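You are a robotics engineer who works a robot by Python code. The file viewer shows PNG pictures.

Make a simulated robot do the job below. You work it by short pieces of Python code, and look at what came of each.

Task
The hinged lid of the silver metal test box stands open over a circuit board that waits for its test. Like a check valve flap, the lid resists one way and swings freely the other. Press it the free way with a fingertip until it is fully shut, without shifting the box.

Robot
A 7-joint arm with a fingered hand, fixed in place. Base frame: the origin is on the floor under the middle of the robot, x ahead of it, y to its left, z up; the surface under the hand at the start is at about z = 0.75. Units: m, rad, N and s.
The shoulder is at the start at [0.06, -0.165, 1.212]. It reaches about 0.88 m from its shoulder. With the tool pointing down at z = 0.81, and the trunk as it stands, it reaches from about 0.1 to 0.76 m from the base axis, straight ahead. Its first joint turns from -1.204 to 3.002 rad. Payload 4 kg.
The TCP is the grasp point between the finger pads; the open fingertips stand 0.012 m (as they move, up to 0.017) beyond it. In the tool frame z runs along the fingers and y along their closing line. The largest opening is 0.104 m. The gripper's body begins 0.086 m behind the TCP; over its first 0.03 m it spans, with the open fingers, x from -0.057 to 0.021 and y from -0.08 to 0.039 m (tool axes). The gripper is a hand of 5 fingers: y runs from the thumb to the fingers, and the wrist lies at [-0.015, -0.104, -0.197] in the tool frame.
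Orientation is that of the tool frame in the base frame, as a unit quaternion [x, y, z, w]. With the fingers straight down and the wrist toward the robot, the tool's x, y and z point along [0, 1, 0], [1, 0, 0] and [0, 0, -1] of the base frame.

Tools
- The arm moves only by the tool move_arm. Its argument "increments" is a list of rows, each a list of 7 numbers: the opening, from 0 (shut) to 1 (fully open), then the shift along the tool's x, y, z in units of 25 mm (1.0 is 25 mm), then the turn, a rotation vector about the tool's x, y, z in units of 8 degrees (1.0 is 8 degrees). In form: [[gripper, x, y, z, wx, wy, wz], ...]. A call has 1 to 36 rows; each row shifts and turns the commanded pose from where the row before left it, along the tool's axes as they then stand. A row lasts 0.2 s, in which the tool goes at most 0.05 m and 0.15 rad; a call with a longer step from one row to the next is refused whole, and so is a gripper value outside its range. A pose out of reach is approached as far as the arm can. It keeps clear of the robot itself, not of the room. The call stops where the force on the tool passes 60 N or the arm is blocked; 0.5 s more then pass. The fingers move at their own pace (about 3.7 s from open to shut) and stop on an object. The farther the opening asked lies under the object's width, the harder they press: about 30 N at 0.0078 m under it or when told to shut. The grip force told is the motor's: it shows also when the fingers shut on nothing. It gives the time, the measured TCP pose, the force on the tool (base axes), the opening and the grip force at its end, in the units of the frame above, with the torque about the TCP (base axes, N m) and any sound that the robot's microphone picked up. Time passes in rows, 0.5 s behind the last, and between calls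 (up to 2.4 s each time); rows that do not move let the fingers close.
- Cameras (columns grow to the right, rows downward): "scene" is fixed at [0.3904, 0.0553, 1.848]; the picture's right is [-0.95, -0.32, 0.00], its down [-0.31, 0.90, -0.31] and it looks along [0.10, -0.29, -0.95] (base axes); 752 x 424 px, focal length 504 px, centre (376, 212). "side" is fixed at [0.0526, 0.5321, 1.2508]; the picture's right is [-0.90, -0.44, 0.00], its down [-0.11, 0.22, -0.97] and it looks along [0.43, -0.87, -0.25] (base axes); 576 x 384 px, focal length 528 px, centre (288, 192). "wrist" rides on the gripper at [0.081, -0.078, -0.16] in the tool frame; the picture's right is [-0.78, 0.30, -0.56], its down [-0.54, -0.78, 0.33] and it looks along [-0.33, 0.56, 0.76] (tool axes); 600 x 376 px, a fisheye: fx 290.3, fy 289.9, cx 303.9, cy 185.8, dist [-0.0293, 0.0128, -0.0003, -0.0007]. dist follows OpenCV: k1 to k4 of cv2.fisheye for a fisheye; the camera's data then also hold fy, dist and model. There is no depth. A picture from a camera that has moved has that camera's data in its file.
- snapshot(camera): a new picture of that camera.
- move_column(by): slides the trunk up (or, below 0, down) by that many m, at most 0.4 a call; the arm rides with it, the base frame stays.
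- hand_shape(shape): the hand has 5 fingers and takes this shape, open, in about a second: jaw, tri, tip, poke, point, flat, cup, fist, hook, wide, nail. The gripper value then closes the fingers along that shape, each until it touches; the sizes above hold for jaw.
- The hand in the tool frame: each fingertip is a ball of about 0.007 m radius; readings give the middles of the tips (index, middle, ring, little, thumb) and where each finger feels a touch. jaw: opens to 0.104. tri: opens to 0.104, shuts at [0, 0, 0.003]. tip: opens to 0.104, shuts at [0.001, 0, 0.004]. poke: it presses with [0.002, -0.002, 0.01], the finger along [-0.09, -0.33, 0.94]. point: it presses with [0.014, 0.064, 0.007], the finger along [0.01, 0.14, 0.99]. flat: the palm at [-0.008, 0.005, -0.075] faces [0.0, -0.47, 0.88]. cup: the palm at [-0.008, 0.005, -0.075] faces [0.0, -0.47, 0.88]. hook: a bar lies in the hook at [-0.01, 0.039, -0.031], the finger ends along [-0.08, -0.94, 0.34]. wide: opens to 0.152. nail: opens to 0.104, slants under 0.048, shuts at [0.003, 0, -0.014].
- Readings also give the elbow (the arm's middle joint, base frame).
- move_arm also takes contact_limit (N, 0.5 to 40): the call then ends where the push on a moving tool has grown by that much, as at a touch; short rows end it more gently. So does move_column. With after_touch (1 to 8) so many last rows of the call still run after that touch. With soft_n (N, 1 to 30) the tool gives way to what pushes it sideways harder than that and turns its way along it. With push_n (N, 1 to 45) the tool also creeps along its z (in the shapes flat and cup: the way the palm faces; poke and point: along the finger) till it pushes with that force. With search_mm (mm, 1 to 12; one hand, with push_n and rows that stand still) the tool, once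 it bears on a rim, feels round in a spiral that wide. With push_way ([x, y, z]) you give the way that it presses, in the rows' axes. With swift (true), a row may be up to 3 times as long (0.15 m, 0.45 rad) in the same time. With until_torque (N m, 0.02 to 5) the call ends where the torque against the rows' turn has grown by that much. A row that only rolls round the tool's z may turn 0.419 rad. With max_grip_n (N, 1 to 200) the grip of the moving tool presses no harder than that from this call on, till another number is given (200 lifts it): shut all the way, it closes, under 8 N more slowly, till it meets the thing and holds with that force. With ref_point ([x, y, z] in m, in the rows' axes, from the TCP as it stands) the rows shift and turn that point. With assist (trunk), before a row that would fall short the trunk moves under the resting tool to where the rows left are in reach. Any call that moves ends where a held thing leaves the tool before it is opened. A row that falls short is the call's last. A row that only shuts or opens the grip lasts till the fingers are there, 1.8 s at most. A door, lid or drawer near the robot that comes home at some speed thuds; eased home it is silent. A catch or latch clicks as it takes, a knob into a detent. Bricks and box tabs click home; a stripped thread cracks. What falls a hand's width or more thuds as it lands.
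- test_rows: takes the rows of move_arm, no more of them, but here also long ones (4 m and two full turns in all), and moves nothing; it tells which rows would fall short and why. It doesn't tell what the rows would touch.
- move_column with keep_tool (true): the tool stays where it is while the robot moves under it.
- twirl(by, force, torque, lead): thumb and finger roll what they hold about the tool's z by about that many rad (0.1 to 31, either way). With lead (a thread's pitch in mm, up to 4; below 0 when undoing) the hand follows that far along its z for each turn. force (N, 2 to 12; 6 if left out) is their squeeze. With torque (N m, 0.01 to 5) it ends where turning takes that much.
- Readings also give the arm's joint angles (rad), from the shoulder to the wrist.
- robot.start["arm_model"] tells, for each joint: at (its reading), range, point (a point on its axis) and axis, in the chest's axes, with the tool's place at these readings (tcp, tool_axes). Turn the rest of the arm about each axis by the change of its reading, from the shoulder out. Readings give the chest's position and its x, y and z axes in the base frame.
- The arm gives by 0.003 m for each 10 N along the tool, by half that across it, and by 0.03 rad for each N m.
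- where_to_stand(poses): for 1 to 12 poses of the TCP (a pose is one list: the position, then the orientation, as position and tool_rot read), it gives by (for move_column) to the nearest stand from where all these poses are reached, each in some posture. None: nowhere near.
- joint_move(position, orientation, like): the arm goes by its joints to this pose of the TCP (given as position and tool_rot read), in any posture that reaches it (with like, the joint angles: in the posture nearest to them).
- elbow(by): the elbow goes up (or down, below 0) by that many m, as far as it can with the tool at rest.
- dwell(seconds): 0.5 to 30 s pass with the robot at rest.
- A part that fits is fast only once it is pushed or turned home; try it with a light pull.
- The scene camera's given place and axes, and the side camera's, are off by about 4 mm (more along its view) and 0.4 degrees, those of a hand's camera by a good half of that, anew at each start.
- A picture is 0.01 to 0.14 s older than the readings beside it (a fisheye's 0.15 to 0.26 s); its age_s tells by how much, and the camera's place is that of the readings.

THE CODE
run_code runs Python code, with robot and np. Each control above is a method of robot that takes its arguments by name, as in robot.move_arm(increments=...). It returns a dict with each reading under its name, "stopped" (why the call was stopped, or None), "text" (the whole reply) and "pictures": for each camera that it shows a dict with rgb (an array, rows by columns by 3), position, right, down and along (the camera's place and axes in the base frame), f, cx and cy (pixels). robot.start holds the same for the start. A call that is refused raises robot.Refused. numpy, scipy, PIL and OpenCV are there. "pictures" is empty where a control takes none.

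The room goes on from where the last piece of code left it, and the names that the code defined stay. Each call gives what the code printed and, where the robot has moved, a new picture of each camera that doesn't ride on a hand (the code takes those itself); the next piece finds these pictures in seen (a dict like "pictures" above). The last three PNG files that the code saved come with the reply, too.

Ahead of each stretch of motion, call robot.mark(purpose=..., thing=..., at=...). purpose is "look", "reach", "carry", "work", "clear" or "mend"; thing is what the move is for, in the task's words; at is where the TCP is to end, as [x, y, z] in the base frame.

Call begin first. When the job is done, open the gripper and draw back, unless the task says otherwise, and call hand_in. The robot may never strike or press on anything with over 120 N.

Request:
begin()

```text
The code runs in /workdir/runs/start0.
t: 0.0
position: [0.3027, -0.4247, 1.1647]
tool_rot: [0.707, 0.707, 0.001, -0.001]
wrist_force: [0.5, 0.2, 0.9]
torque: [0.01, -0.01, 0.01]
width: 0.1038
grasp_force: 0.1
shape: jaw
fingertips: [[0.0066, 0.0576, 0.0036], [-0.011, 0.0579, 0.0037], [-0.0284, 0.0591, 0.0002], [-0.0426, 0.0572, -0.0186], [0.0, -0.0593, 0.0016]]
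joint angles: [1.194, 2.22, -0.857, 2.189, 1.934, -1.115, 0.098]
elbow: [-0.1154, -0.4467, 1.2939]
trunk travel left (down, up): [-0.707, 0.203]
chest position: [-0.0009, -0.0043, 1.2118]
chest axes: [[1.0, 0.0002, 0.0001], [-0.0002, 1.0, 0.0038], [-0.0001, -0.0038, 1.0]]
at 0 s; pictures: scene, side
```

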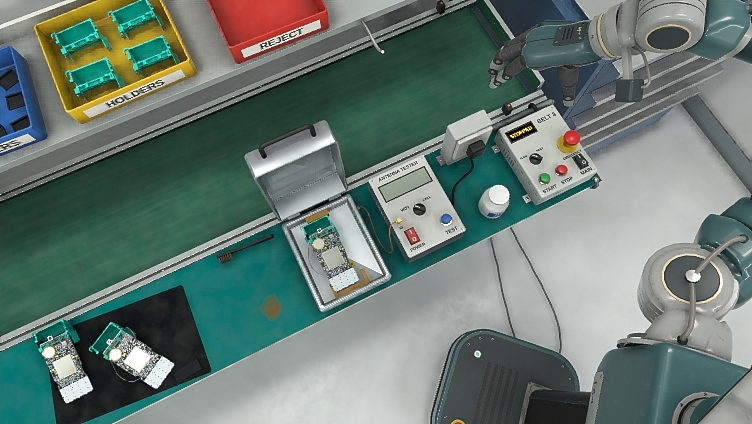

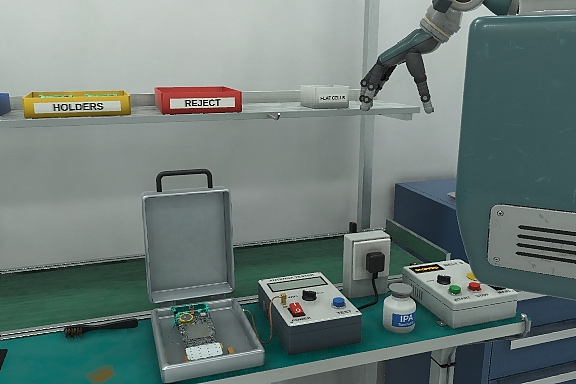

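```python
from PIL import Image
import json
S=robot.start
print(S.keys())
for k,p in S['pictures'].items():
    print(k,{a:b for a,b in p.items() if a!='rgb'})
print(S['arm_model'])
def crop(p,box,s,name):
    im=Image.fromarray(p['rgb']).crop(box); im=im.resize((im.width*s,im.height*s),Image.BICUBIC); im.save(name)
sc=S['pictures']['scene']; sd=S['pictures']['side']
crop(sc,(220,100,420,320),5,'a.png'); crop(sd,(110,150,310,384),5,'b.png')
```

```text
dict_keys(['stopped', 'text', 't', 'position', 'tool_rot', 'wrist_force', 'torque', 'width', 'grasp_force', 'shape', 'fingertips', 'joint angles', 'elbow', 'trunk travel left (down, up)', 'chest position', 'chest axes', 'pictures', 'arm_model'])
scene {'position': array([0.3904, 0.0553, 1.848 ]), 'right': array([-0.9465, -0.3228,  0.    ]), 'down': array([-0.3072,  0.9008, -0.307 ]), 'along': array([ 0.0991, -0.2905, -0.9517]), 'f': 504.0, 'cx': 376.0, 'cy': 212.0, 'age_s': 0.043}
wrist {'position': array([ 0.2228, -0.3446,  1.3242]), 'right': array([ 0.2958, -0.7765,  0.5565]), 'down': array([-0.7759, -0.5351, -0.3341]), 'along': array([ 0.5571, -0.3329, -0.7607]), 'f': 290.3, 'cx': 303.9, 'cy': 185.8, 'fy': 289.9, 'dist': array([-0.0293,  0.0128, -0.0003, -0.0007]), 'model': 'fisheye', 'age_s': 0.231}
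side {'position': array([0.0526, 0.5321, 1.2508]), 'right': array([-0.8969, -0.4423,  0.    ]), 'down': array([-0.1106,  0.2243, -0.9682]), 'along': array([ 0.4283, -0.8684, -0.2501]), 'f': 527.5, 'cx': 288.0, 'cy': 192.0, 'age_s': 0.057}
{'at': [1.1945, 2.22006, -0.85765, 2.18882, 1.93295, -1.11561, 0.09826], 'range': [[-1.15192, 2.96706], [-0.40143, 2.56563], [-2.56563, 2.56563], [0.03491, 2.51327], [-2.86234, 2.86234], [-2.00713, 2.00713], [-3.00197, 3.00197]], 'point': [[0.0601, -0.0903, 0.0003], [0.0601, -0.1603, 0.0005], [0.0028, -0.2415, 0.0235], [-0.115, -0.44, 0.0849], [-0.0147, -0.4491, 0.1121], [0.1982, -0.4296, 0.1527], [0.2313, -0.4298, 0.1087]], 'axis': [[0.0, -1.0, 0.0038], [-0.3676, -0.0036, -0.93], [-0.5623, -0.7957, 0.2253], [-0.2066, 0.399, 0.8934], [0.9784, 0.0896, 0.1862], [0.0786, -0.9947, 0.0658], [0.6019, -0.0053, -0.7986]], 'slides': [False, False, False, False, False, False, False], 'tcp': [0.3026, -0.4159, -0.0447], 'tool_axes': [[-0.0003, 1.0, -0.0068], [1.0, 0.0003, 0.0001], [0.0001, -0.0068, -1.0]]}
at 0 s; pictures: a.png, b.png
```

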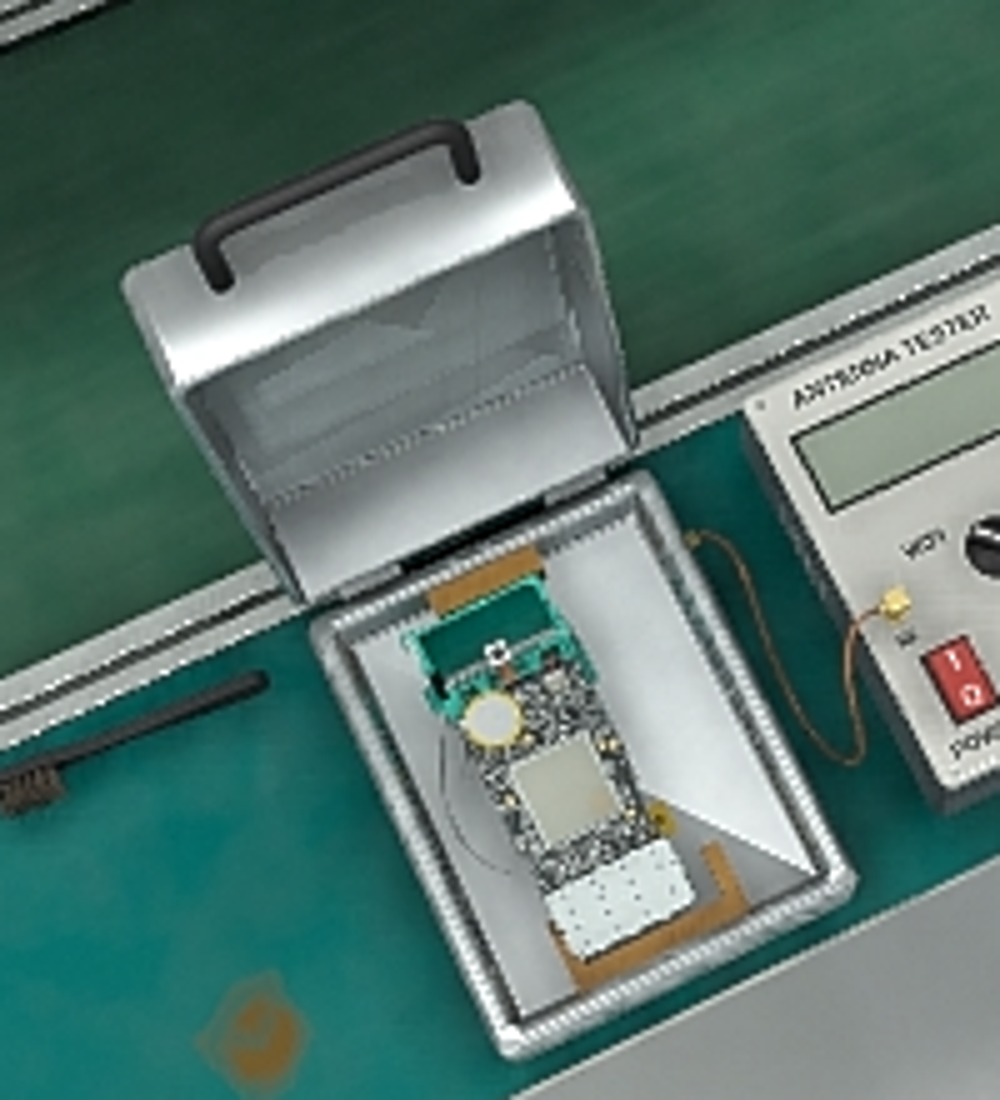

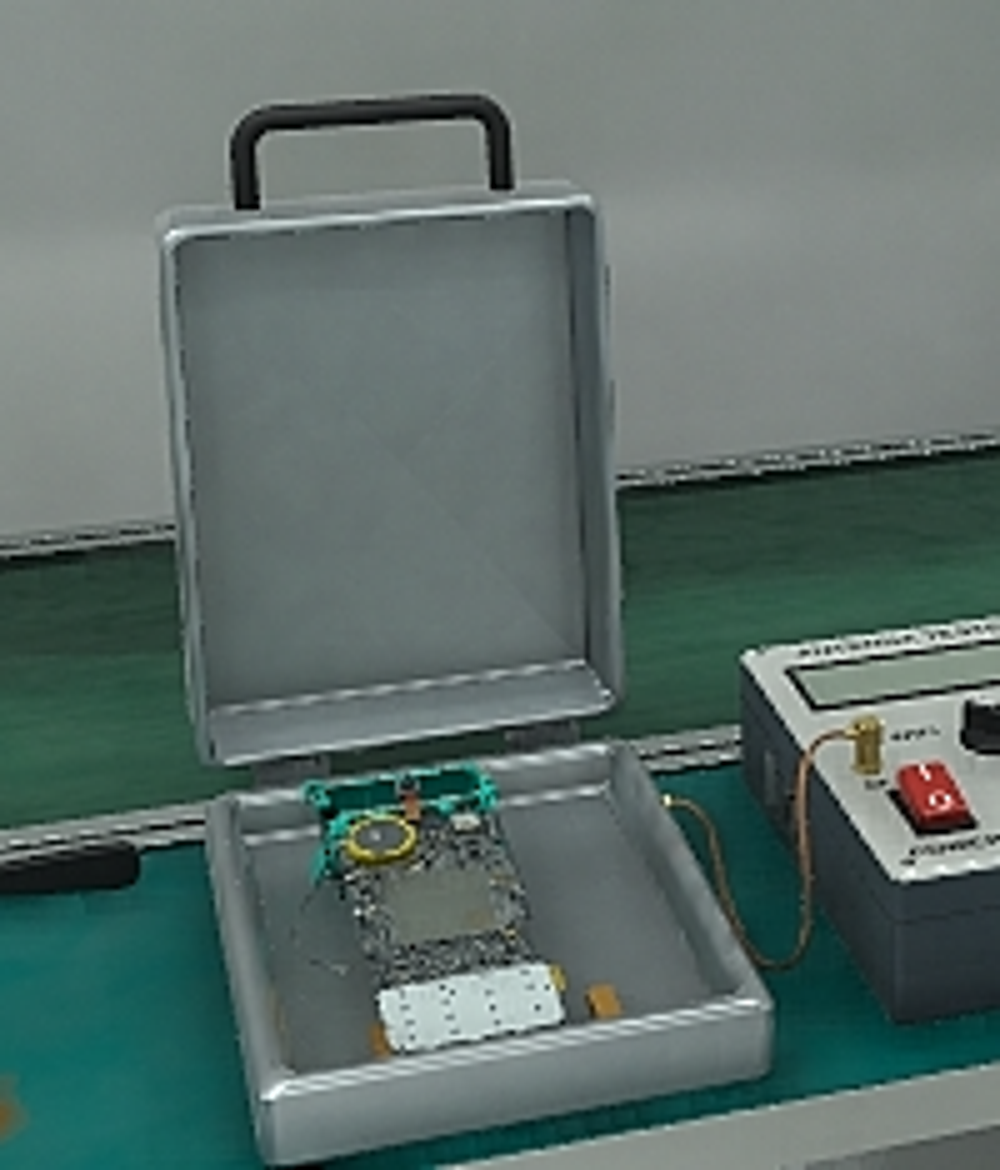

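```python
import cv2
np.set_printoptions(precision=4,suppress=True)
def ray(p,u,v):
    if p.get('model')=='fisheye':
        K=np.array([[p['f'],0,p['cx']],[0,p['fy'],p['cy']],[0,0,1]])
        x,y=cv2.fisheye.undistortPoints(np.array([[[u,v]]],float),K,np.array(p['dist'],float))[0,0]
    else: x,y=(u-p['cx'])/p['f'],(v-p['cy'])/p['f']
    d=p['along']+x*p['right']+y*p['down']; return np.array(p['position']),d/np.linalg.norm(d)
def proj(p,X):
    d=np.array(X)-p['position']; c=np.array([d@p['right'],d@p['down'],d@p['along']])
    if p.get('model')=='fisheye':
        r=np.hypot(c[0],c[1]); th=np.arctan2(r,c[2]); k=p['dist']; td=th*(1+k[0]*th**2+k[1]*th**4+k[2]*th**6+k[3]*th**8)
        return np.array([p['cx']+p['f']*td*c[0]/r,p['cy']+p['fy']*td*c[1]/r])
    return np.array([p['cx']+p['f']*c[0]/c[2],p['cy']+p['f']*c[1]/c[2]])
def tri(*rs):
    A=np.zeros((3,3));b=np.zeros(3)
    for o,d in rs:
        M=np.eye(3)-np.outer(d,d);A+=M;b+=M@o
    X=np.linalg.solve(A,b)
    return X,[np.linalg.norm(np.cross(X-o,d)) for o,d in rs]
def onz(r,z): o,d=r; return o+d*(z-o[2])/d[2]
A=lambda u,v: ray(sc,220+u/5-0.5,100+v/5-0.5)
B=lambda u,v: ray(sd,110+u/5-0.5,150+v/5-0.5)
pts={'handle footL':((221,285),(247,208)),'handle footR':((468,178),(502,188)),
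'handle topL':((208,235),(250,122)),'handle topR':((455,128),(494,105)),
'lid rim topL':((180,392),(170,237)),'lid rim topR':((582,205),(597,203)),
'lid rim botL':((305,607),(210,765)),'lid rim botR':((638,447),(618,708)),
'base backL':((312,625),(212,800)),'base backR':((645,468),(628,742)),
'base frontL':((507,1055),(262,1095)),'base frontR':((855,885),(770,1000))}
P={}
for k,(a,b) in pts.items():
    P[k],e=tri(A(*a),B(*b)); print(k,P[k],np.array(e))
Image.fromarray(S['pictures']['wrist']['rgb']).resize((1200,752),Image.BICUBIC).save('w.png')
Image.fromarray(sc['rgb']).resize((1504,848),Image.BICUBIC).save('a.png')
Image.fromarray(sd['rgb']).resize((1440,960),Image.BICUBIC).save('b.png')
```

```text
handle footL [ 0.7086 -0.2384  0.9992] [0.0003 0.0003]
handle footR [ 0.6386 -0.308   0.9993] [0.0005 0.0005]
handle topL [ 0.7084 -0.2432  1.032 ] [0.0006 0.0006]
handle topR [ 0.6413 -0.3104  1.0321] [0.0015 0.0015]
lid rim topL [ 0.7072 -0.1943  0.9984] [0.0011 0.0011]
lid rim topR [ 0.5958 -0.3117  0.9972] [0.0014 0.0014]
lid rim botL [ 0.6915 -0.1785  0.7959] [0.0012 0.0012]
lid rim botR [ 0.5809 -0.2956  0.7934] [0.0026 0.0026]
base backL [ 0.6887 -0.1748  0.7837] [0.0009 0.0009]
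base backR [ 0.5757 -0.2919  0.7811] [0.0014 0.0014]
base frontL [ 0.5418 -0.0265  0.7855] [0.0022 0.0022]
base frontR [ 0.427  -0.1412  0.7868] [0.002 0.002]
at 0 s; pictures: w.png, a.png, b.png
```

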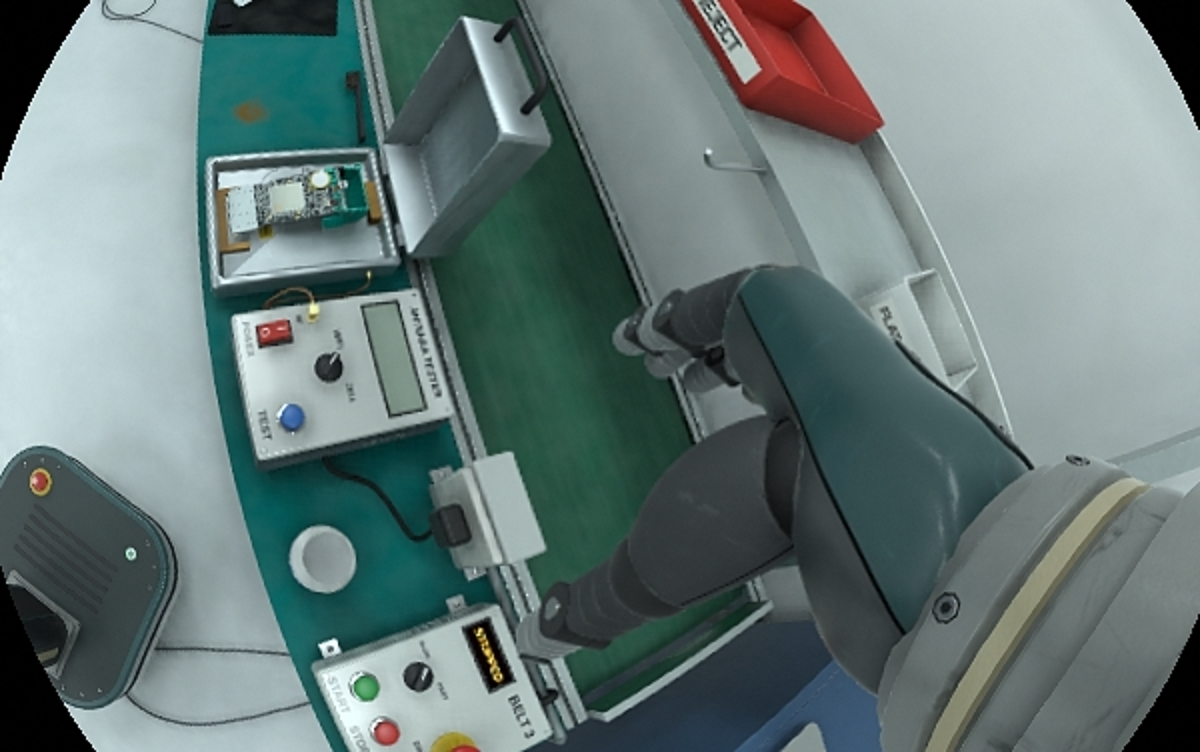

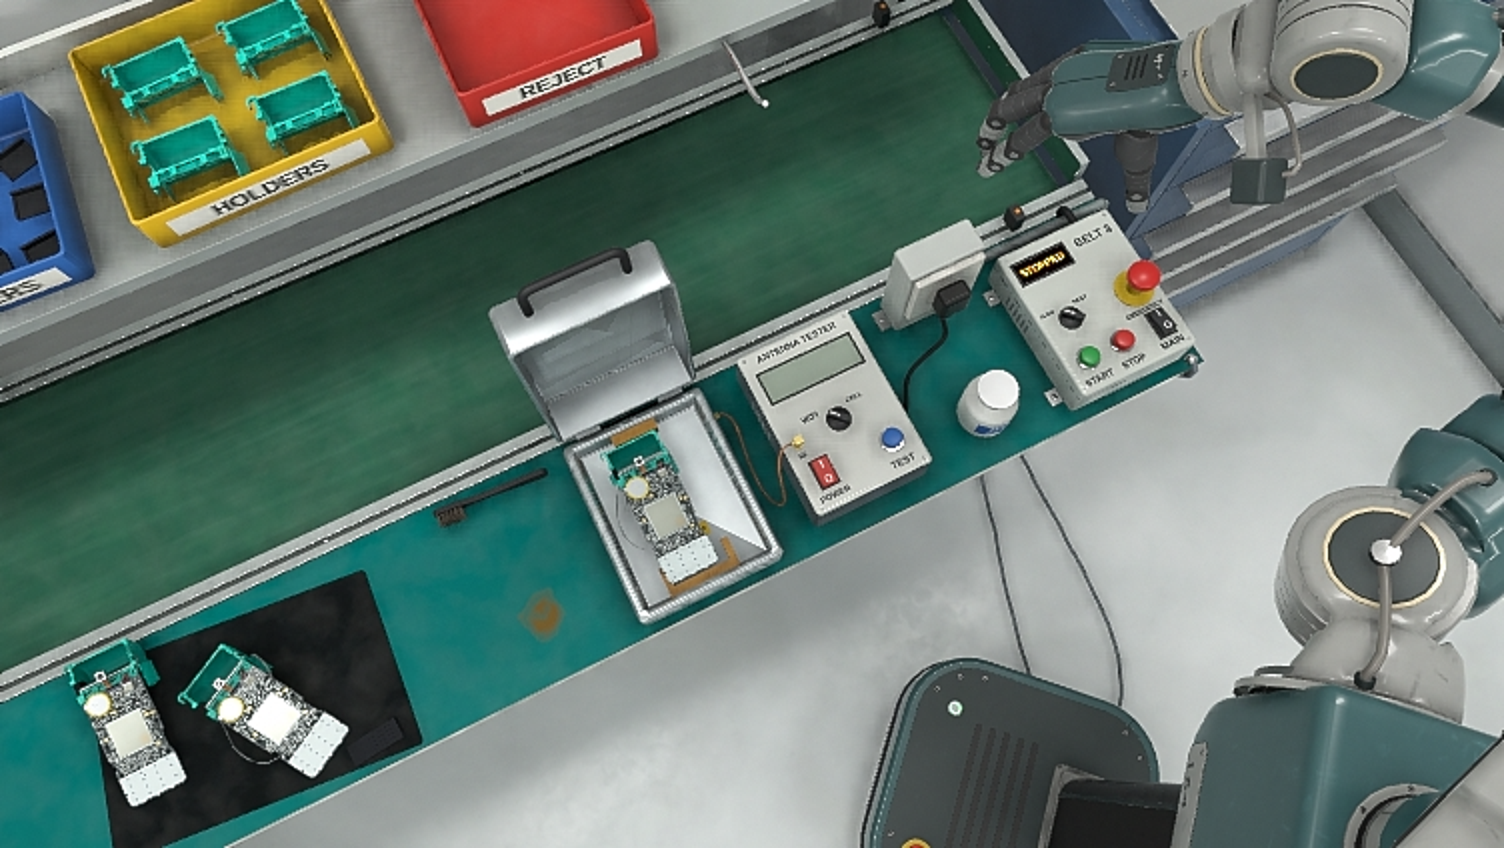

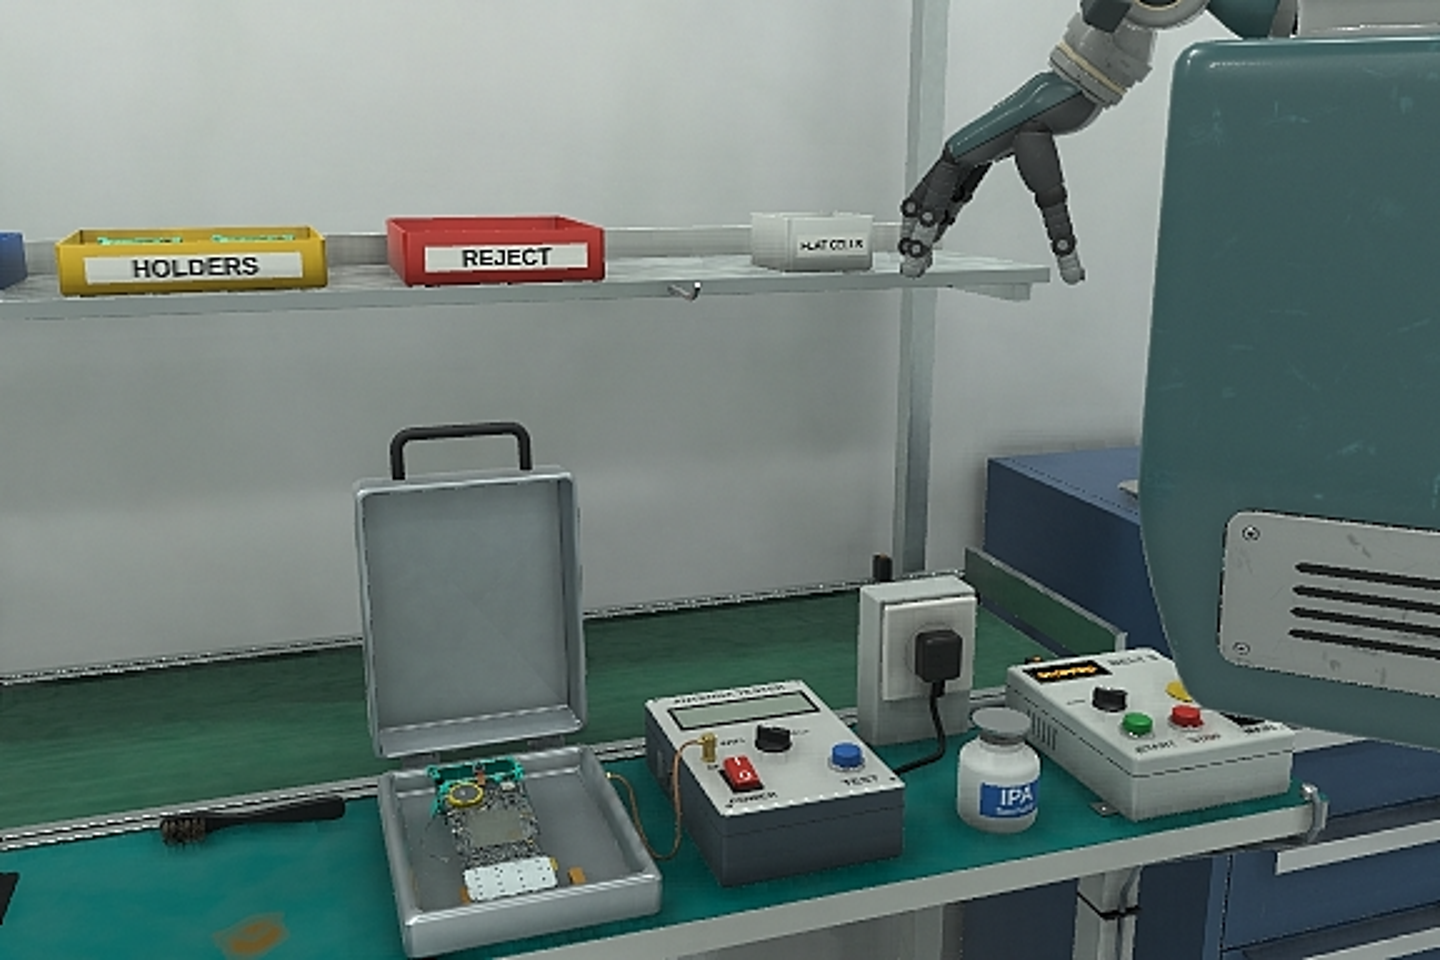

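```python
wr=S['pictures']['wrist']
crop(wr,(90,0,290,160),6,'w.png')
A2=lambda u,v: ray(sc,u/2-0.5,v/2-0.5)
B2=lambda u,v: ray(sd,u/2.5-0.5,v/2.5-0.5)
W2=lambda u,v: ray(wr,u/2-0.5,v/2-0.5)
O=(P['base backL']+P['base backR'])/2
Fc=(P['base frontL']+P['base frontR'])/2
U=O-Fc;U[2]=0;U/=np.linalg.norm(U);Z=np.array([0,0,1.]);W=np.cross(Z,U)
print(O,U,W)
loc=lambda X: np.array([(X-O)@U,(X-O)@W,X[2]])
for k in P: print(k,loc(P[k]))
for n,rs in {'hook tip':(A2(765,103),B2(697,285),W2(707,152)),'hook root':(A2(727,43),B2(672,290),W2(765,171)),
 'red bin FR bottom':(A2(657,57),B2(604,280),W2(745,105)),
 'lid outer topR':(A(530,98),B(578,182),W2(551,143)),
 'lid outer topL':(A(122,275),B(160,212)),
 'lid rim topR':(A(582,205),B(597,203),W2(503,137)),
 'handle footR':(A(468,178),B(502,188),W2(526,109)),
 'socket top':(A2(968,220),B2(962,577)),
 }.items():
    X,e=tri(*rs);print(n,X,loc(X),np.array(e))
```

```text
[ 0.6322 -0.2333  0.7824] [ 0.703  -0.7112  0.    ] [ 0.7112  0.703  -0.    ]
handle footL [0.0573 0.0508 0.9992]
handle footR [ 0.0576 -0.048   0.9993]
handle topL [0.0606 0.0472 1.032 ]
handle topR [ 0.0613 -0.0477  1.0321]
lid rim topL [0.025  0.0808 0.9984]
lid rim topR [ 0.0302 -0.081   0.9972]
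lid rim botL [0.0027 0.0807 0.7959]
lid rim botR [ 0.0082 -0.0803  0.7934]
base backL [-0.0019  0.0814  0.7837]
base backR [ 0.0019 -0.0814  0.7811]
base frontL [-0.2107  0.0811  0.7855]
base frontR [-0.2098 -0.0811  0.7868]
hook tip [ 0.548  -0.432   1.1373] [ 0.0821 -0.1996  1.1373] [0.0033 0.0022 0.0035]
hook root [ 0.6009 -0.4867  1.1268] [ 0.1582 -0.2004  1.1268] [0.004  0.003  0.0056]
red bin FR bottom [ 0.6483 -0.4489  1.1361] [ 0.1646 -0.1401  1.1361] [0.0044 0.0017 0.0057]
lid outer topR [ 0.6327 -0.3534  0.9933] [ 0.0858 -0.0841  0.9933] [0.0042 0.0011 0.0049]
lid outer topL [ 0.7464 -0.2319  0.9948] [0.0792 0.0822 0.9948] [0.0002 0.0002]
lid rim topR [ 0.5988 -0.3166  0.9959] [ 0.0357 -0.0823  0.9959] [0.0047 0.0015 0.0047]
handle footR [ 0.6429 -0.3144  0.9983] [ 0.0652 -0.0494  0.9983] [0.0065 0.0011 0.0071]
socket top [ 0.3461 -0.5327  0.8848] [ 0.0117 -0.4139  0.8848] [0.0007 0.0007]
at 0 s; pictures: w.png
```

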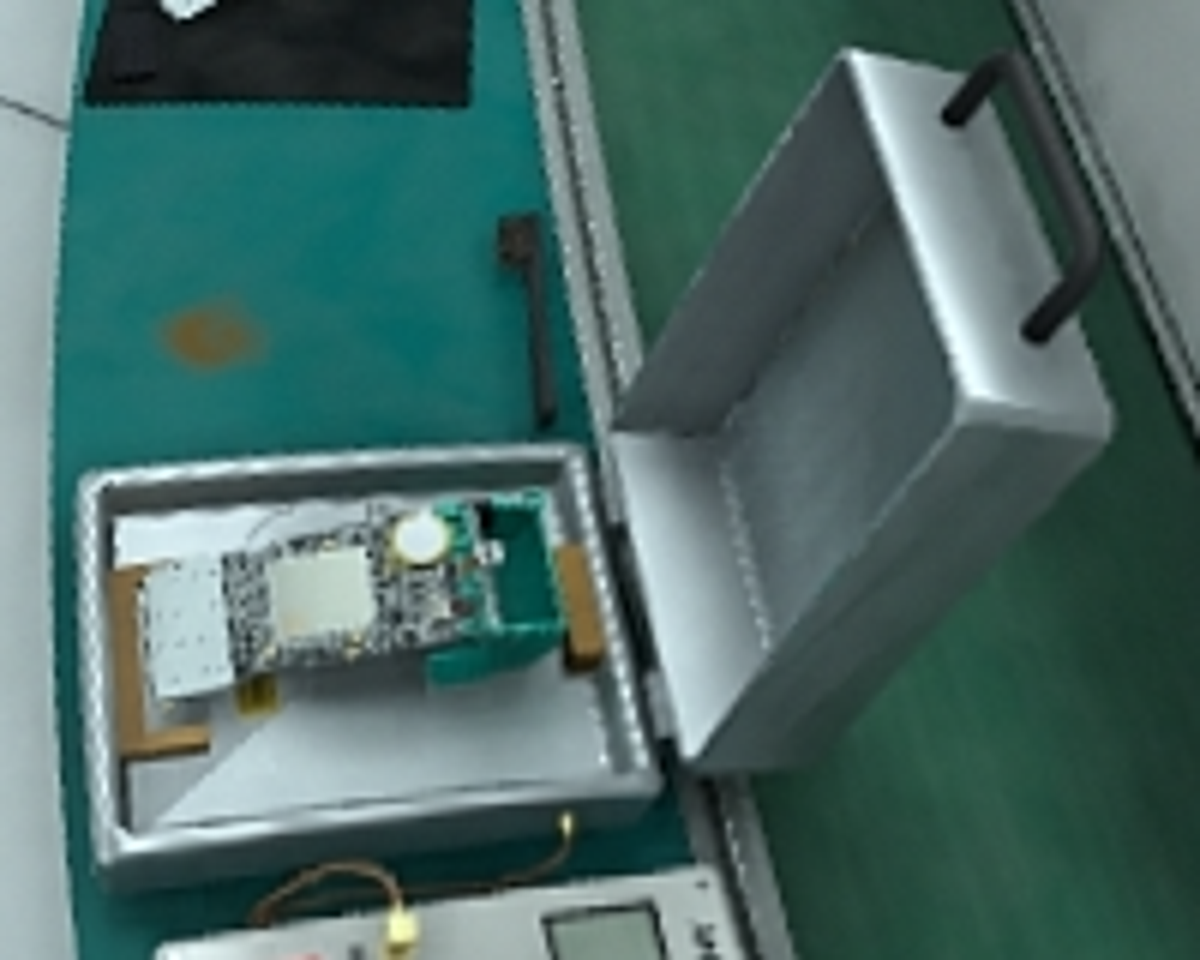

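```python
from scipy.spatial.transform import Rotation as Rot
from scipy.optimize import least_squares
from PIL import ImageDraw
R0=Rot.from_quat(S['tool_rot']).as_matrix(); p0=np.array(S['position'])
tips0=[p0+R0@np.array(t) for t in S['fingertips']]
def over(p,box,s,name,pts=(),lines=()):
    im=Image.fromarray(p['rgb']).crop(box); im=im.resize((im.width*s,im.height*s),Image.BICUBIC); d=ImageDraw.Draw(im)
    f=lambda X: tuple((proj(p,X)+0.5-np.array(box[:2]))*s)
    for X in pts:
        x,y=f(X); d.ellipse((x-3,y-3,x+3,y+3),outline='red')
    for a,b in lines:
        d.line([f(a+(b-a)*t) for t in np.linspace(0,1,8)],fill='red')
    im.save(name)
over(sc,(470,10,660,120),7,'a.png',tips0); over(sd,(345,0,480,125),8,'b.png',tips0); over(wr,(240,120,420,350),5,'w.png',tips0)
```

```text
at 0 s; pictures: a.png, b.png, w.png
```

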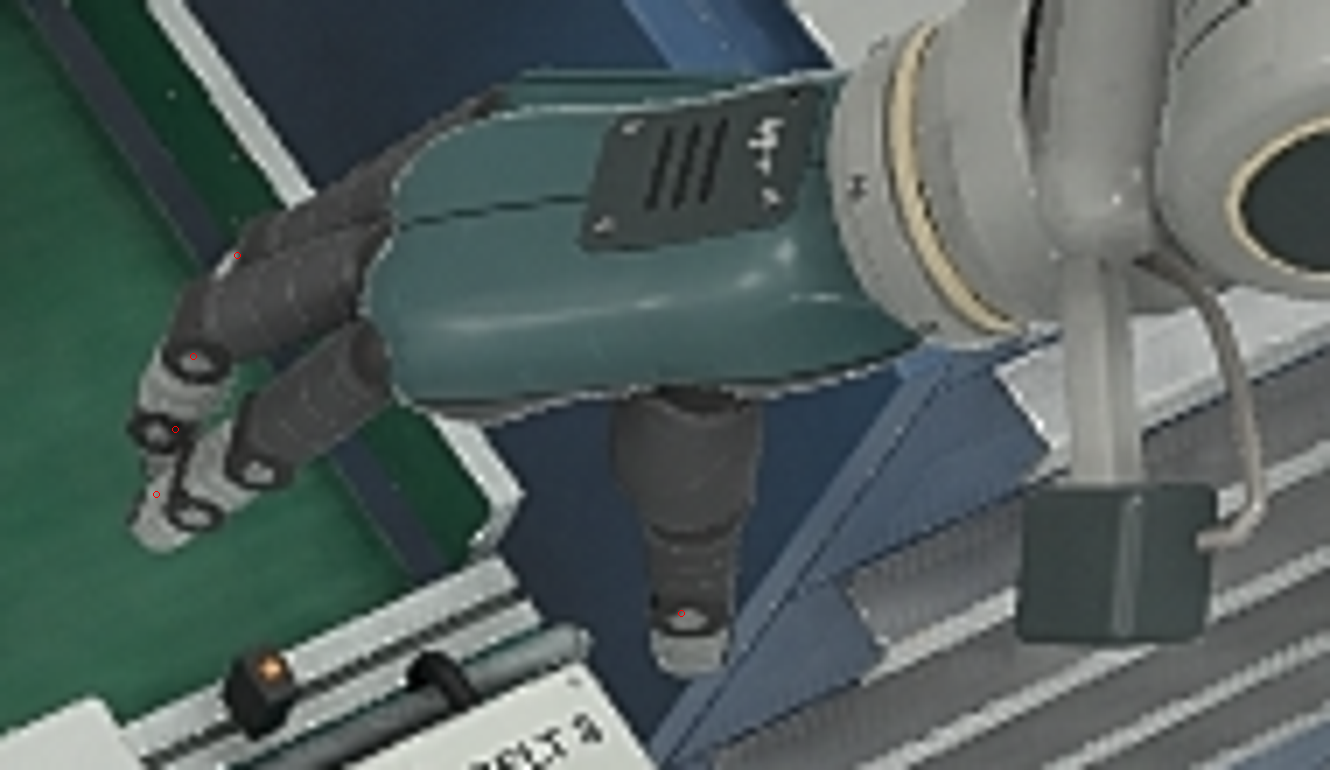

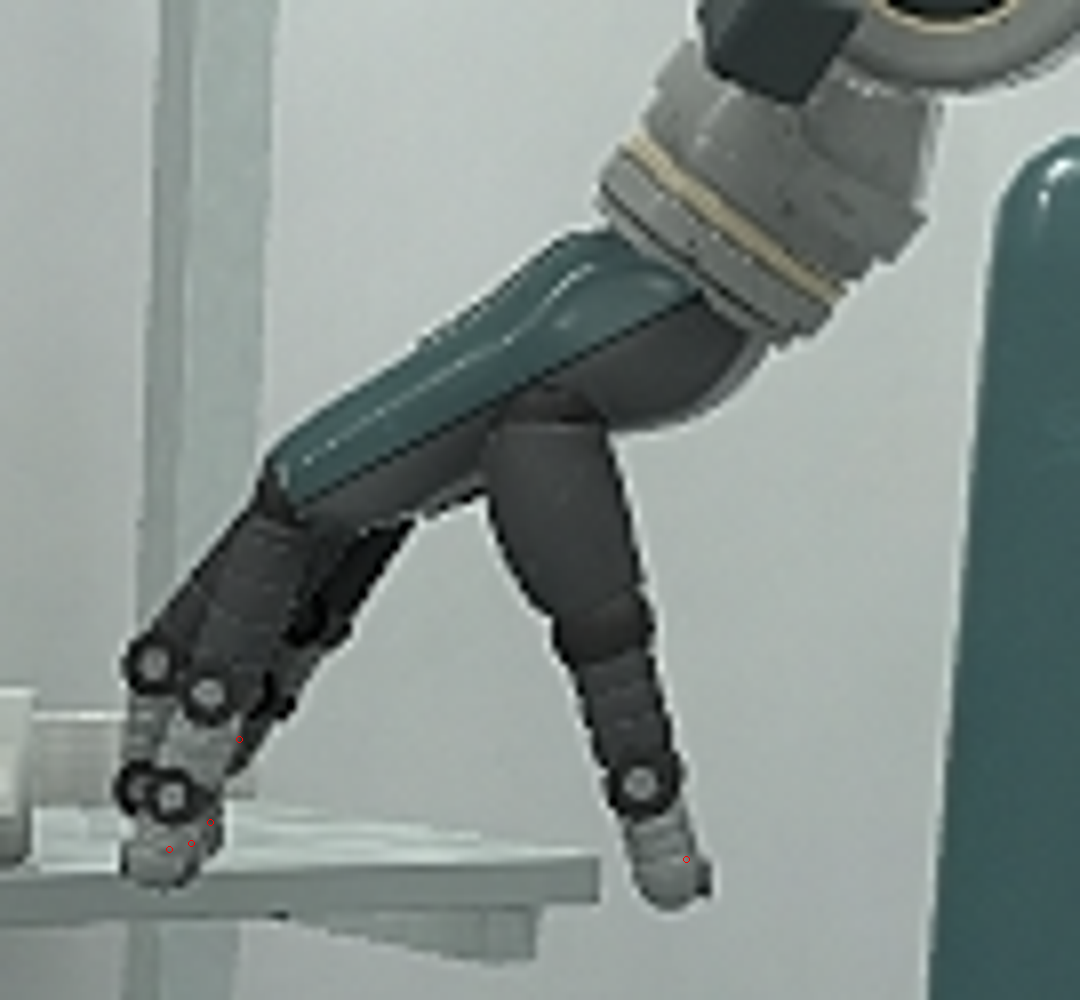

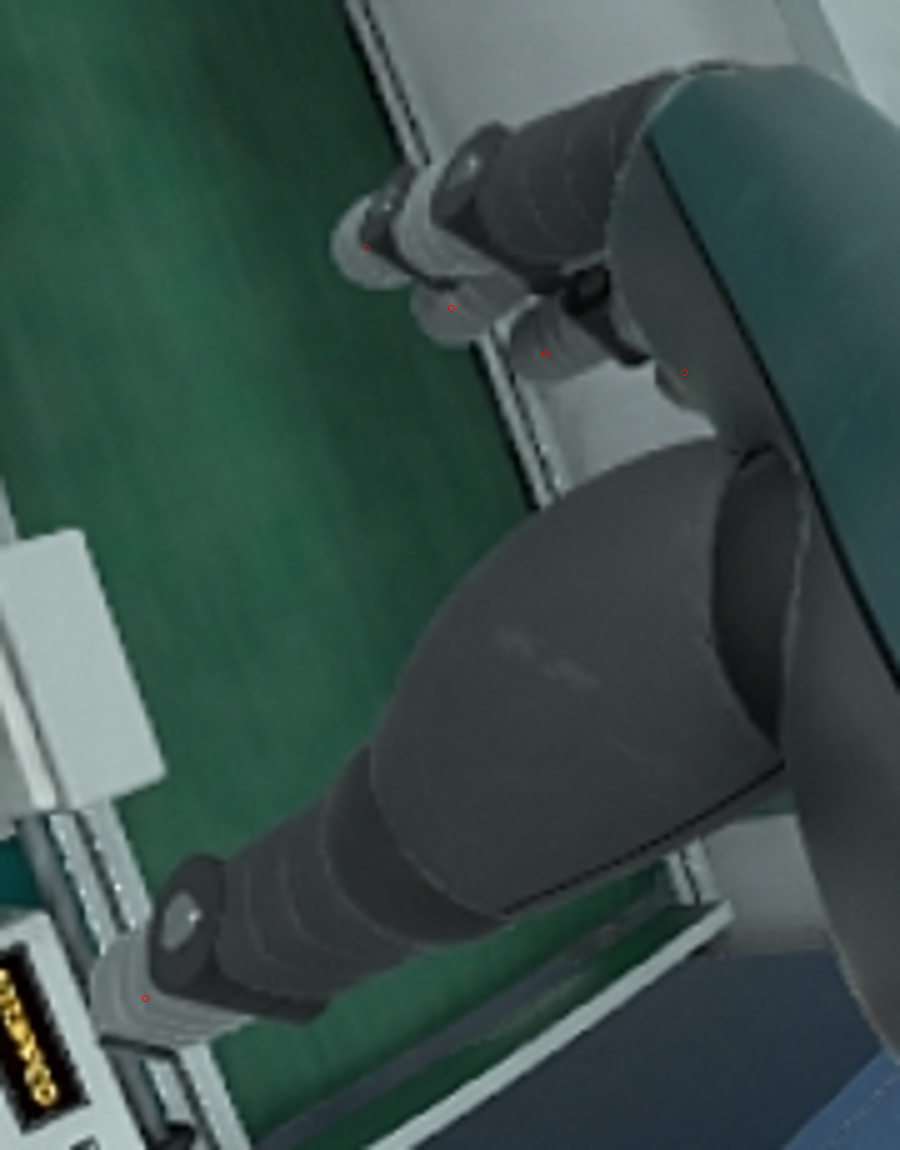

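```python
a_=lambda u,v:(220+u/5-.5,100+v/5-.5); b_=lambda u,v:(110+u/5-.5,150+v/5-.5); w_=lambda u,v:(90+u/6-.5,v/6-.5)
obs={}
wobs={'handle footL':(953,117),'handle footR':(1035,332),'handle topL':(1003,66),'handle topR':(1088,255),'lid rim topL':(847,52),'lid rim topR':(965,408),
'lid rim botL':(612,428),'lid rim botR':(690,770),'base backL':(580,447),'base backR':(658,785),'base frontL':(82,478),'base frontR':(103,862)}
for k,(a,b) in pts.items(): obs[k]={0:a_(*a),1:b_(*b),2:w_(*wobs[k])}
obs['lid outer topR']={0:a_(530,98),1:b_(578,182),2:w_(1112,425)}
obs['lid outer topL']={0:a_(122,275),1:b_(160,212)}
obs['hook tip']={0:(765/2-.5,103/2-.5),1:(697/2.5-.5,285/2.5-.5),2:(707/2-.5,152/2-.5)}
obs['test btn']={0:(893/2-.5,437/2-.5),1:(847/2.5-.5,749/2.5-.5),2:(290/2-.5,418/2-.5)}
obs['start btn']={0:(1090/2-.5,356/2-.5),1:(1138/2.5-.5,718/2.5-.5),2:(365/2-.5,687/2-.5)}
obs['stop btn']={0:(1124/2-.5,339/2-.5),1:(1187/2.5-.5,711/2.5-.5),2:(384/2-.5,733/2-.5)}
obs['cap']={0:(998/2-.5,388/2-.5),1:(1001/2.5-.5,718/2.5-.5),2:(319/2-.5,563/2-.5)}
known=[(tips0[0],{0:(470+160/7-.5,10+522/7-.5),1:(345+157/8-.5,858/8-.5),2:(240+377/5-.5,120+243/5-.5)}),
       (tips0[4],{0:(470+690/7-.5,10+642/7-.5),1:(345+671/8-.5,876/8-.5),2:(240+145/5-.5,120+990/5-.5)})]
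cams=[sc,sd,wr]; names=list(obs)
def adj(p,x):
    q=dict(p); r=Rot.from_rotvec(x[3:6]).as_matrix(); q['position']=p['position']+x[:3]
    for k in('right','down','along'): q[k]=r@p[k]
    return q
X0=np.array([tri(*[ray(cams[c],*uv) for c,uv in obs[n].items()])[0] for n in names])
def res(x):
    cs=[adj(cams[i],x[6*i:6*i+6]) for i in range(3)]; Xs=x[18:].reshape(-1,3); r=[]
    for n,X in zip(names,Xs):
        for c,uv in obs[n].items(): r+=list((proj(cs[c],X)-uv)/0.7)
    for X,o in known:
        for c,uv in o.items(): r+=list((proj(cs[c],X)-uv)/(1.0 if c<2 else 2))
    for i,s in enumerate((1,1,.6)): r+=list(x[6*i:6*i+3]/(.004*s))+list(x[6*i+3:6*i+6]/(.006*s))
    return np.array(r)
sol=least_squares(res,np.r_[np.zeros(18),X0.ravel()],loss='soft_l1'); cx=sol.x[:18].reshape(3,6); print(cx,sol.cost)
P=dict(zip(names,sol.x[18:].reshape(-1,3)))
O=(P['base backL']+P['base backR'])/2; Fc=(P['base frontL']+P['base frontR'])/2
U=O-Fc;U[2]=0;U/=np.linalg.norm(U);W=np.cross(Z,U);print(O,U,W)
for k in P: print(k,P[k],loc(P[k]))
scA,sdA,wrA=[adj(cams[i],cx[i]) for i in range(3)]
# hand landmarks in tool frame
for n,a,b in [('idx PIP',(257,470),(208,692)),('idx DIP',(195,515),(172,795)),('idx MCP',(375,365),(275,510)),('mid PIP',(197,362),(153,662)),('cam low',(1110,600),(780,70))]:
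    X,e=tri(ray(scA,470+a[0]/7-.5,10+a[1]/7-.5),ray(sdA,345+b[0]/8-.5,b[1]/8-.5)); print(n,R0.T@(X-p0),np.array(e))
```

```text
[[ 0.002  -0.0029 -0.     -0.0038 -0.0053 -0.0055]
 [-0.0036 -0.0004 -0.0005 -0.0032 -0.0014  0.0006]
 [-0.0007 -0.0002  0.0005  0.0011  0.0025  0.0003]] 22.19766821066642
[ 0.6378 -0.2427  0.7803] [ 0.7051 -0.7091  0.    ] [ 0.7091  0.7051 -0.    ]
handle footL [ 0.7143 -0.2481  0.9993] [0.0578 0.0505 0.9993]
handle footR [ 0.6437 -0.3185  0.9993] [ 0.0579 -0.0493  0.9993]
handle topL [ 0.7138 -0.253   1.0307] [0.0608 0.0466 1.0307]
handle topR [ 0.645  -0.3186  1.0334] [ 0.0589 -0.0484  1.0334]
lid rim topL [ 0.7134 -0.2042  0.998 ] [0.0259 0.0808 0.998 ]
lid rim topR [ 0.599  -0.3192  0.9983] [ 0.0268 -0.0815  0.9983]
lid rim botL [ 0.6995 -0.1899  0.7923] [0.0061 0.081  0.7923]
lid rim botR [ 0.5868 -0.3064  0.7908] [ 0.0092 -0.0811  0.7908]
base backL [ 0.6953 -0.1847  0.7806] [-0.0006  0.0816  0.7806]
base backR [ 0.5804 -0.3007  0.7801] [ 0.0006 -0.0816  0.7801]
base frontL [ 0.5488 -0.0364  0.7794] [-0.2091  0.0824  0.7794]
base frontR [ 0.4323 -0.1528  0.7807] [-0.2087 -0.0824  0.7807]
lid outer topR [ 0.6333 -0.3564  0.9959] [ 0.0774 -0.0833  0.9959]
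lid outer topL [ 0.7521 -0.2412  0.9948] [0.0795 0.0821 0.9948]
hook tip [ 0.5483 -0.4351  1.1392] [ 0.0733 -0.1991  1.1392]
test btn [ 0.3567 -0.2996  0.8245] [-0.1579 -0.2394  0.8245]
start btn [ 0.1786 -0.4596  0.8199] [-0.17   -0.4786  0.8199]
stop btn [ 0.1465 -0.4905  0.8197] [-0.1708 -0.5231  0.8197]
cap [ 0.2646 -0.3819  0.8343] [-0.1645 -0.3627  0.8343]
idx PIP [ 0.0155  0.0438 -0.0359] [0.0002 0.0002]
idx DIP [ 0.0139  0.0521 -0.0124] [0.0001 0.0001]
idx MCP [ 0.0133  0.0304 -0.0762] [0.0005 0.0005]
mid PIP [-0.0021  0.0628 -0.0416] [0.0004 0.0004]
cam low [ 0.0843 -0.0884 -0.1598] [0.0016 0.0016]
at 0 s; pictures: none, as the robot has not moved
```

```python
am=S['arm_model']; chest=np.array(S['chest position']); CA=np.array(S['chest axes']).T
def fk(q,dz=0):
    R=np.eye(3);t=np.zeros(3);J=[]
    for i in range(7):
        p=np.array(am['point'][i]);a=np.array(am['axis'][i]);a=a/np.linalg.norm(a)
        J.append(chest+[0,0,dz]+CA@(R@p+t))
        Ri=Rot.from_rotvec(a*(q[i]-am['at'][i])).as_matrix(); t=t+R@(p-Ri@p); R=R@Ri
    return chest+[0,0,dz]+CA@(R@np.array(am['tcp'])+t), CA@R@np.array(am['tool_axes']).T, J
print(fk(S['joint angles']))
SH=fk(S['joint angles'])[2][1]
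for e in (0.035,0.3,0.6,0.9,1.2):
    q=list(am['at']);q[3]=e;J=fk(q)[2];print(e,np.linalg.norm(J[5]-J[1]))
H=np.array([O[0],O[1],0.783])+0.006*U
es=lambda th:-np.cos(th)*U+np.sin(th)*Z
en=lambda th:np.sin(th)*U+np.cos(th)*Z
L=lambda th,s,w,n:H+s*es(th)+w*W+n*en(th)
TH0=np.radians(95.5); LS=0.217; LN=0.053
def lidc(X,th): d=X-H; return np.stack([d@es(th),d@W,d@en(th)],-1)
for k in P:
    if 'lid' in k or 'handle' in k: print(k,lidc(P[k],TH0))
def segd(X,a,b):
    a=np.array(a);b=np.array(b);t=np.clip((X-a)@(b-a)/((b-a)@(b-a)),0,1);return np.linalg.norm(X-a-t[:,None]*(b-a),axis=1)
def dlid(X,th):
    c=lidc(X,th); q=np.abs(c-[(LS+.006)/2,0,LN/2])-[(LS-.006)/2,.083,LN/2]
    d=np.linalg.norm(np.maximum(q,0),axis=1)+np.minimum(q.max(1),0)
    for a,b in (((LS,-.05,.031),(.252,-.05,.031)),((.252,-.05,.031),(.252,.05,.031)),((LS,.05,.031),(.252,.05,.031))): d=np.minimum(d,segd(c,a,b)-.0055)
    return d
def denv(X):
    c=np.stack([(X-O)@U,(X-O)@W,X[:,2]],-1)
    d=segd(c,(.073,-.2,1.133),(.16,-.2,1.128))-.008
    d2=np.hypot(np.maximum(.15-c[:,0],0),np.maximum(np.abs(c[:,2]-1.155)-.04,0))
    return np.minimum(d,d2)
TIP=np.array([.014,.063,0.])
def caps(l):
    o=[]
    for a,b,r in l:
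        a=np.array(a);b=np.array(b)
        for t in np.linspace(0,1,max(2,int(np.linalg.norm(b-a)/.005))): o.append(np.r_[a+(b-a)*t,r])
    return np.array(o)
finger=caps([((.01,.028,-.08),(.012,.048,-.04),.009),((.012,.048,-.04),(.013,.058,-.018),.007)])
fist=caps([((x,y,-.08),(x,y,-.022),.01) for x in(-.048,-.028,-.008) for y in(-.01,.01,.03)]+[((.01,-.04,-.09),(.017,-.02,-.04),.012),((.017,-.02,-.04),(.017,.01,-.03),.01)])
body=caps([((-.015,.015,-.085),(-.015,-.05,-.125),.04),((-.015,-.05,-.125),(-.015,-.104,-.197),.055),((.084,-.085,-.165),(.02,-.085,-.165),.03)])
def ori(yaw,pitch,roll):
    # yaw: heading of tool y from base x; pitch>0 lifts the wrist over the tip; roll>0 tips the hand back (+U) about the hinge axis
    Rb=np.array([[0,1,0],[1,0,0],[0,0,-1.]]).T
    return Rot.from_rotvec(W*np.radians(roll)).as_matrix()@Rot.from_euler('z',yaw,degrees=True).as_matrix()@Rot.from_euler('y',pitch,degrees=True).as_matrix()@Rb
def clear(tip,R,th):
    f=lambda m:(tip+(m[:,:3]-TIP)@R.T)
    al=np.vstack([finger,fist,body])
    return np.array([(dlid(f(m),th)-m[:,3]).min() for m in(finger,fist,body)]+[(denv(f(al))-al[:,3]).min(),np.linalg.norm(tip+R@(np.array([-.015,-.104,-.197])-TIP)-SH)])
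for yaw in(-20,0,20,40):
  for pitch in(0,15,30):
    for roll in(0,10,20):
        print(yaw,pitch,roll,clear(L(TH0,LS-.012,-.06,LN+.007),ori(yaw,pitch,roll),TH0))
```

```text
(array([ 0.3019, -0.4196,  1.1657]), array([[-0.0013,  1.    ,  0.0007],
       [ 1.    ,  0.0013, -0.0025],
       [-0.0025,  0.0007, -1.    ]]), [array([ 0.0592, -0.0946,  1.2118]), array([ 0.0592, -0.1646,  1.2117]), array([ 0.002 , -0.2459,  1.2344]), array([-0.1158, -0.4447,  1.2951]), array([-0.0155, -0.4538,  1.3223]), array([ 0.1974, -0.4343,  1.363 ]), array([ 0.2305, -0.4343,  1.319 ])])
0.035 0.6606200309982398
0.3 0.6586068709364088
0.6 0.6424171904522485
0.9 0.6118149200755307
1.2 0.5674897071466228
handle footL [0.2203 0.0505 0.0308]
handle footR [ 0.2203 -0.0493  0.0309]
handle topL [0.2518 0.0466 0.0308]
handle topR [ 0.2543 -0.0484  0.0286]
lid rim topL [ 0.2159  0.0808 -0.0008]
lid rim topR [ 0.2163 -0.0815  0.0001]
lid rim botL [ 0.0092  0.081  -0.0008]
lid rim botR [ 0.0081 -0.0811  0.0024]
lid outer topR [ 0.2187 -0.0833  0.0507]
lid outer topL [0.2179 0.0821 0.0528]
-20 0 0 [-0.0013  0.0031  0.0217  0.0421  0.4564]
-20 0 10 [0.0006 0.0059 0.0241 0.0231 0.4883]
-20 0 20 [0.0029 0.0081 0.0285 0.0079 0.5245]
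-20 15 0 [0.0016 0.0082 0.0209 0.0297 0.5119]
-20 15 10 [0.0039 0.0105 0.0265 0.0202 0.5501]
-20 15 20 [0.0064 0.0106 0.0335 0.012  0.5901]
-20 30 0 [0.0048 0.0057 0.0252 0.0221 0.5766]
-20 30 10 [ 0.0072  0.0067  0.0332 -0.0029  0.6171]
-20 30 20 [ 0.0096  0.0116  0.0418 -0.0414  0.6574]
0 0 0 [-0.0008  0.0084  0.0289  0.0012  0.479 ]
0 0 10 [ 0.0013  0.0091  0.033  -0.0205  0.5121]
0 0 20 [ 0.0037  0.0101  0.0385 -0.033   0.5477]
0 15 0 [0.0018 0.0107 0.0257 0.0043 0.5294]
0 15 10 [0.0042 0.012  0.0324 0.0003 0.5681]
0 15 20 [ 0.0066  0.0138  0.04   -0.0147  0.6076]
0 30 0 [0.0042 0.0144 0.0271 0.0135 0.5893]
0 30 10 [ 0.0067  0.0165  0.0357 -0.0194  0.6299]
0 30 20 [ 0.0091  0.0192  0.0447 -0.055   0.6698]
20 0 0 [ 0.0001  0.0122  0.0352 -0.0444  0.5228]
20 0 10 [ 0.0024  0.0139  0.0409 -0.0548  0.5563]
20 0 20 [ 0.0048  0.0157  0.0435 -0.055   0.5906]
20 15 0 [ 0.002   0.0148  0.0295 -0.0089  0.5595]
20 15 10 [ 0.0044  0.0169  0.0371 -0.011   0.5982]
20 15 20 [ 0.0068  0.0191  0.0454 -0.0489  0.6367]
20 30 0 [ 0.0033  0.0195  0.0278 -0.0018  0.6062]
20 30 10 [ 0.0057  0.0217  0.0369 -0.037   0.6467]
20 30 20 [ 0.0081  0.0241  0.0462 -0.055   0.686 ]
40 0 0 [ 0.0014  0.0191  0.04   -0.0576  0.5785]
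40 0 10 [ 0.0037  0.0213  0.045  -0.0601  0.612 ]
40 0 20 [ 0.0062  0.0235  0.0471 -0.0595  0.6446]
40 15 0 [ 0.0021  0.0212  0.0319 -0.0128  0.597 ]
40 15 10 [ 0.0045  0.0236  0.0404 -0.0481  0.6355]
40 15 20 [ 0.0069  0.0259  0.0492 -0.055   0.6726]
40 30 0 [ 0.0021  0.0249  0.0272 -0.0163  0.625 ]
40 30 10 [ 0.0045  0.0272  0.0366 -0.0535  0.6652]
40 30 20 [ 0.0069  0.0297  0.0461 -0.055   0.7038]
at 0 s; pictures: none, as the robot has not moved
```

```python
Rg=ori(-25,20,5)
robot.mark(purpose="reach",thing="lid of the silver test box",at=list(map(float,L(TH0,LS-.012,-.06,LN+.02)-Rg@TIP)))
r=robot.hand_shape(shape="point"); print(r['text'])
pics={c:robot.snapshot(camera=c)['pictures'][c] for c in('scene','side','wrist')}
def cur(r): return np.array(r['position']),Rot.from_quat(r['tool_rot']).as_matrix()
p,R=cur(r); tp=[p+R@np.array(t) for t in r['fingertips']]
over(adj(pics['scene'],cx[0]),(470,0,730,120),5,'a.png',tp); over(adj(pics['side'],cx[1]),(345,0,500,125),8,'b.png',tp); over(pics['wrist'],(240,120,420,350),5,'w.png',tp)
```

```text
t: 1.6
position: [0.3029, -0.4248, 1.1644]
tool_rot: [0.707, 0.707, 0.001, -0.001]
wrist_force: [0.1, 1.1, 0.0]
torque: [0.0, -0.01, 0.0]
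width: 0.0
grasp_force: 0.0
shape: point
fingertips: [[0.0135, 0.0637, -0.0006], [-0.0087, -0.0081, -0.0519], [-0.0253, -0.0102, -0.0586], [-0.0382, -0.0107, -0.0618], [0.0186, 0.0323, -0.0272]]
joint angles: [1.194, 2.22, -0.859, 2.189, 1.932, -1.114, 0.099]
elbow: [-0.1154, -0.4467, 1.2939]
trunk travel left (down, up): [-0.707, 0.203]
chest position: [-0.001, -0.0043, 1.2118]
chest axes: [[1.0, 0.0, 0.0002], [0.0, 1.0, 0.0039], [-0.0002, -0.0039, 1.0]]
at 2 s; pictures: scene, side, a.png, b.png, w.png
```

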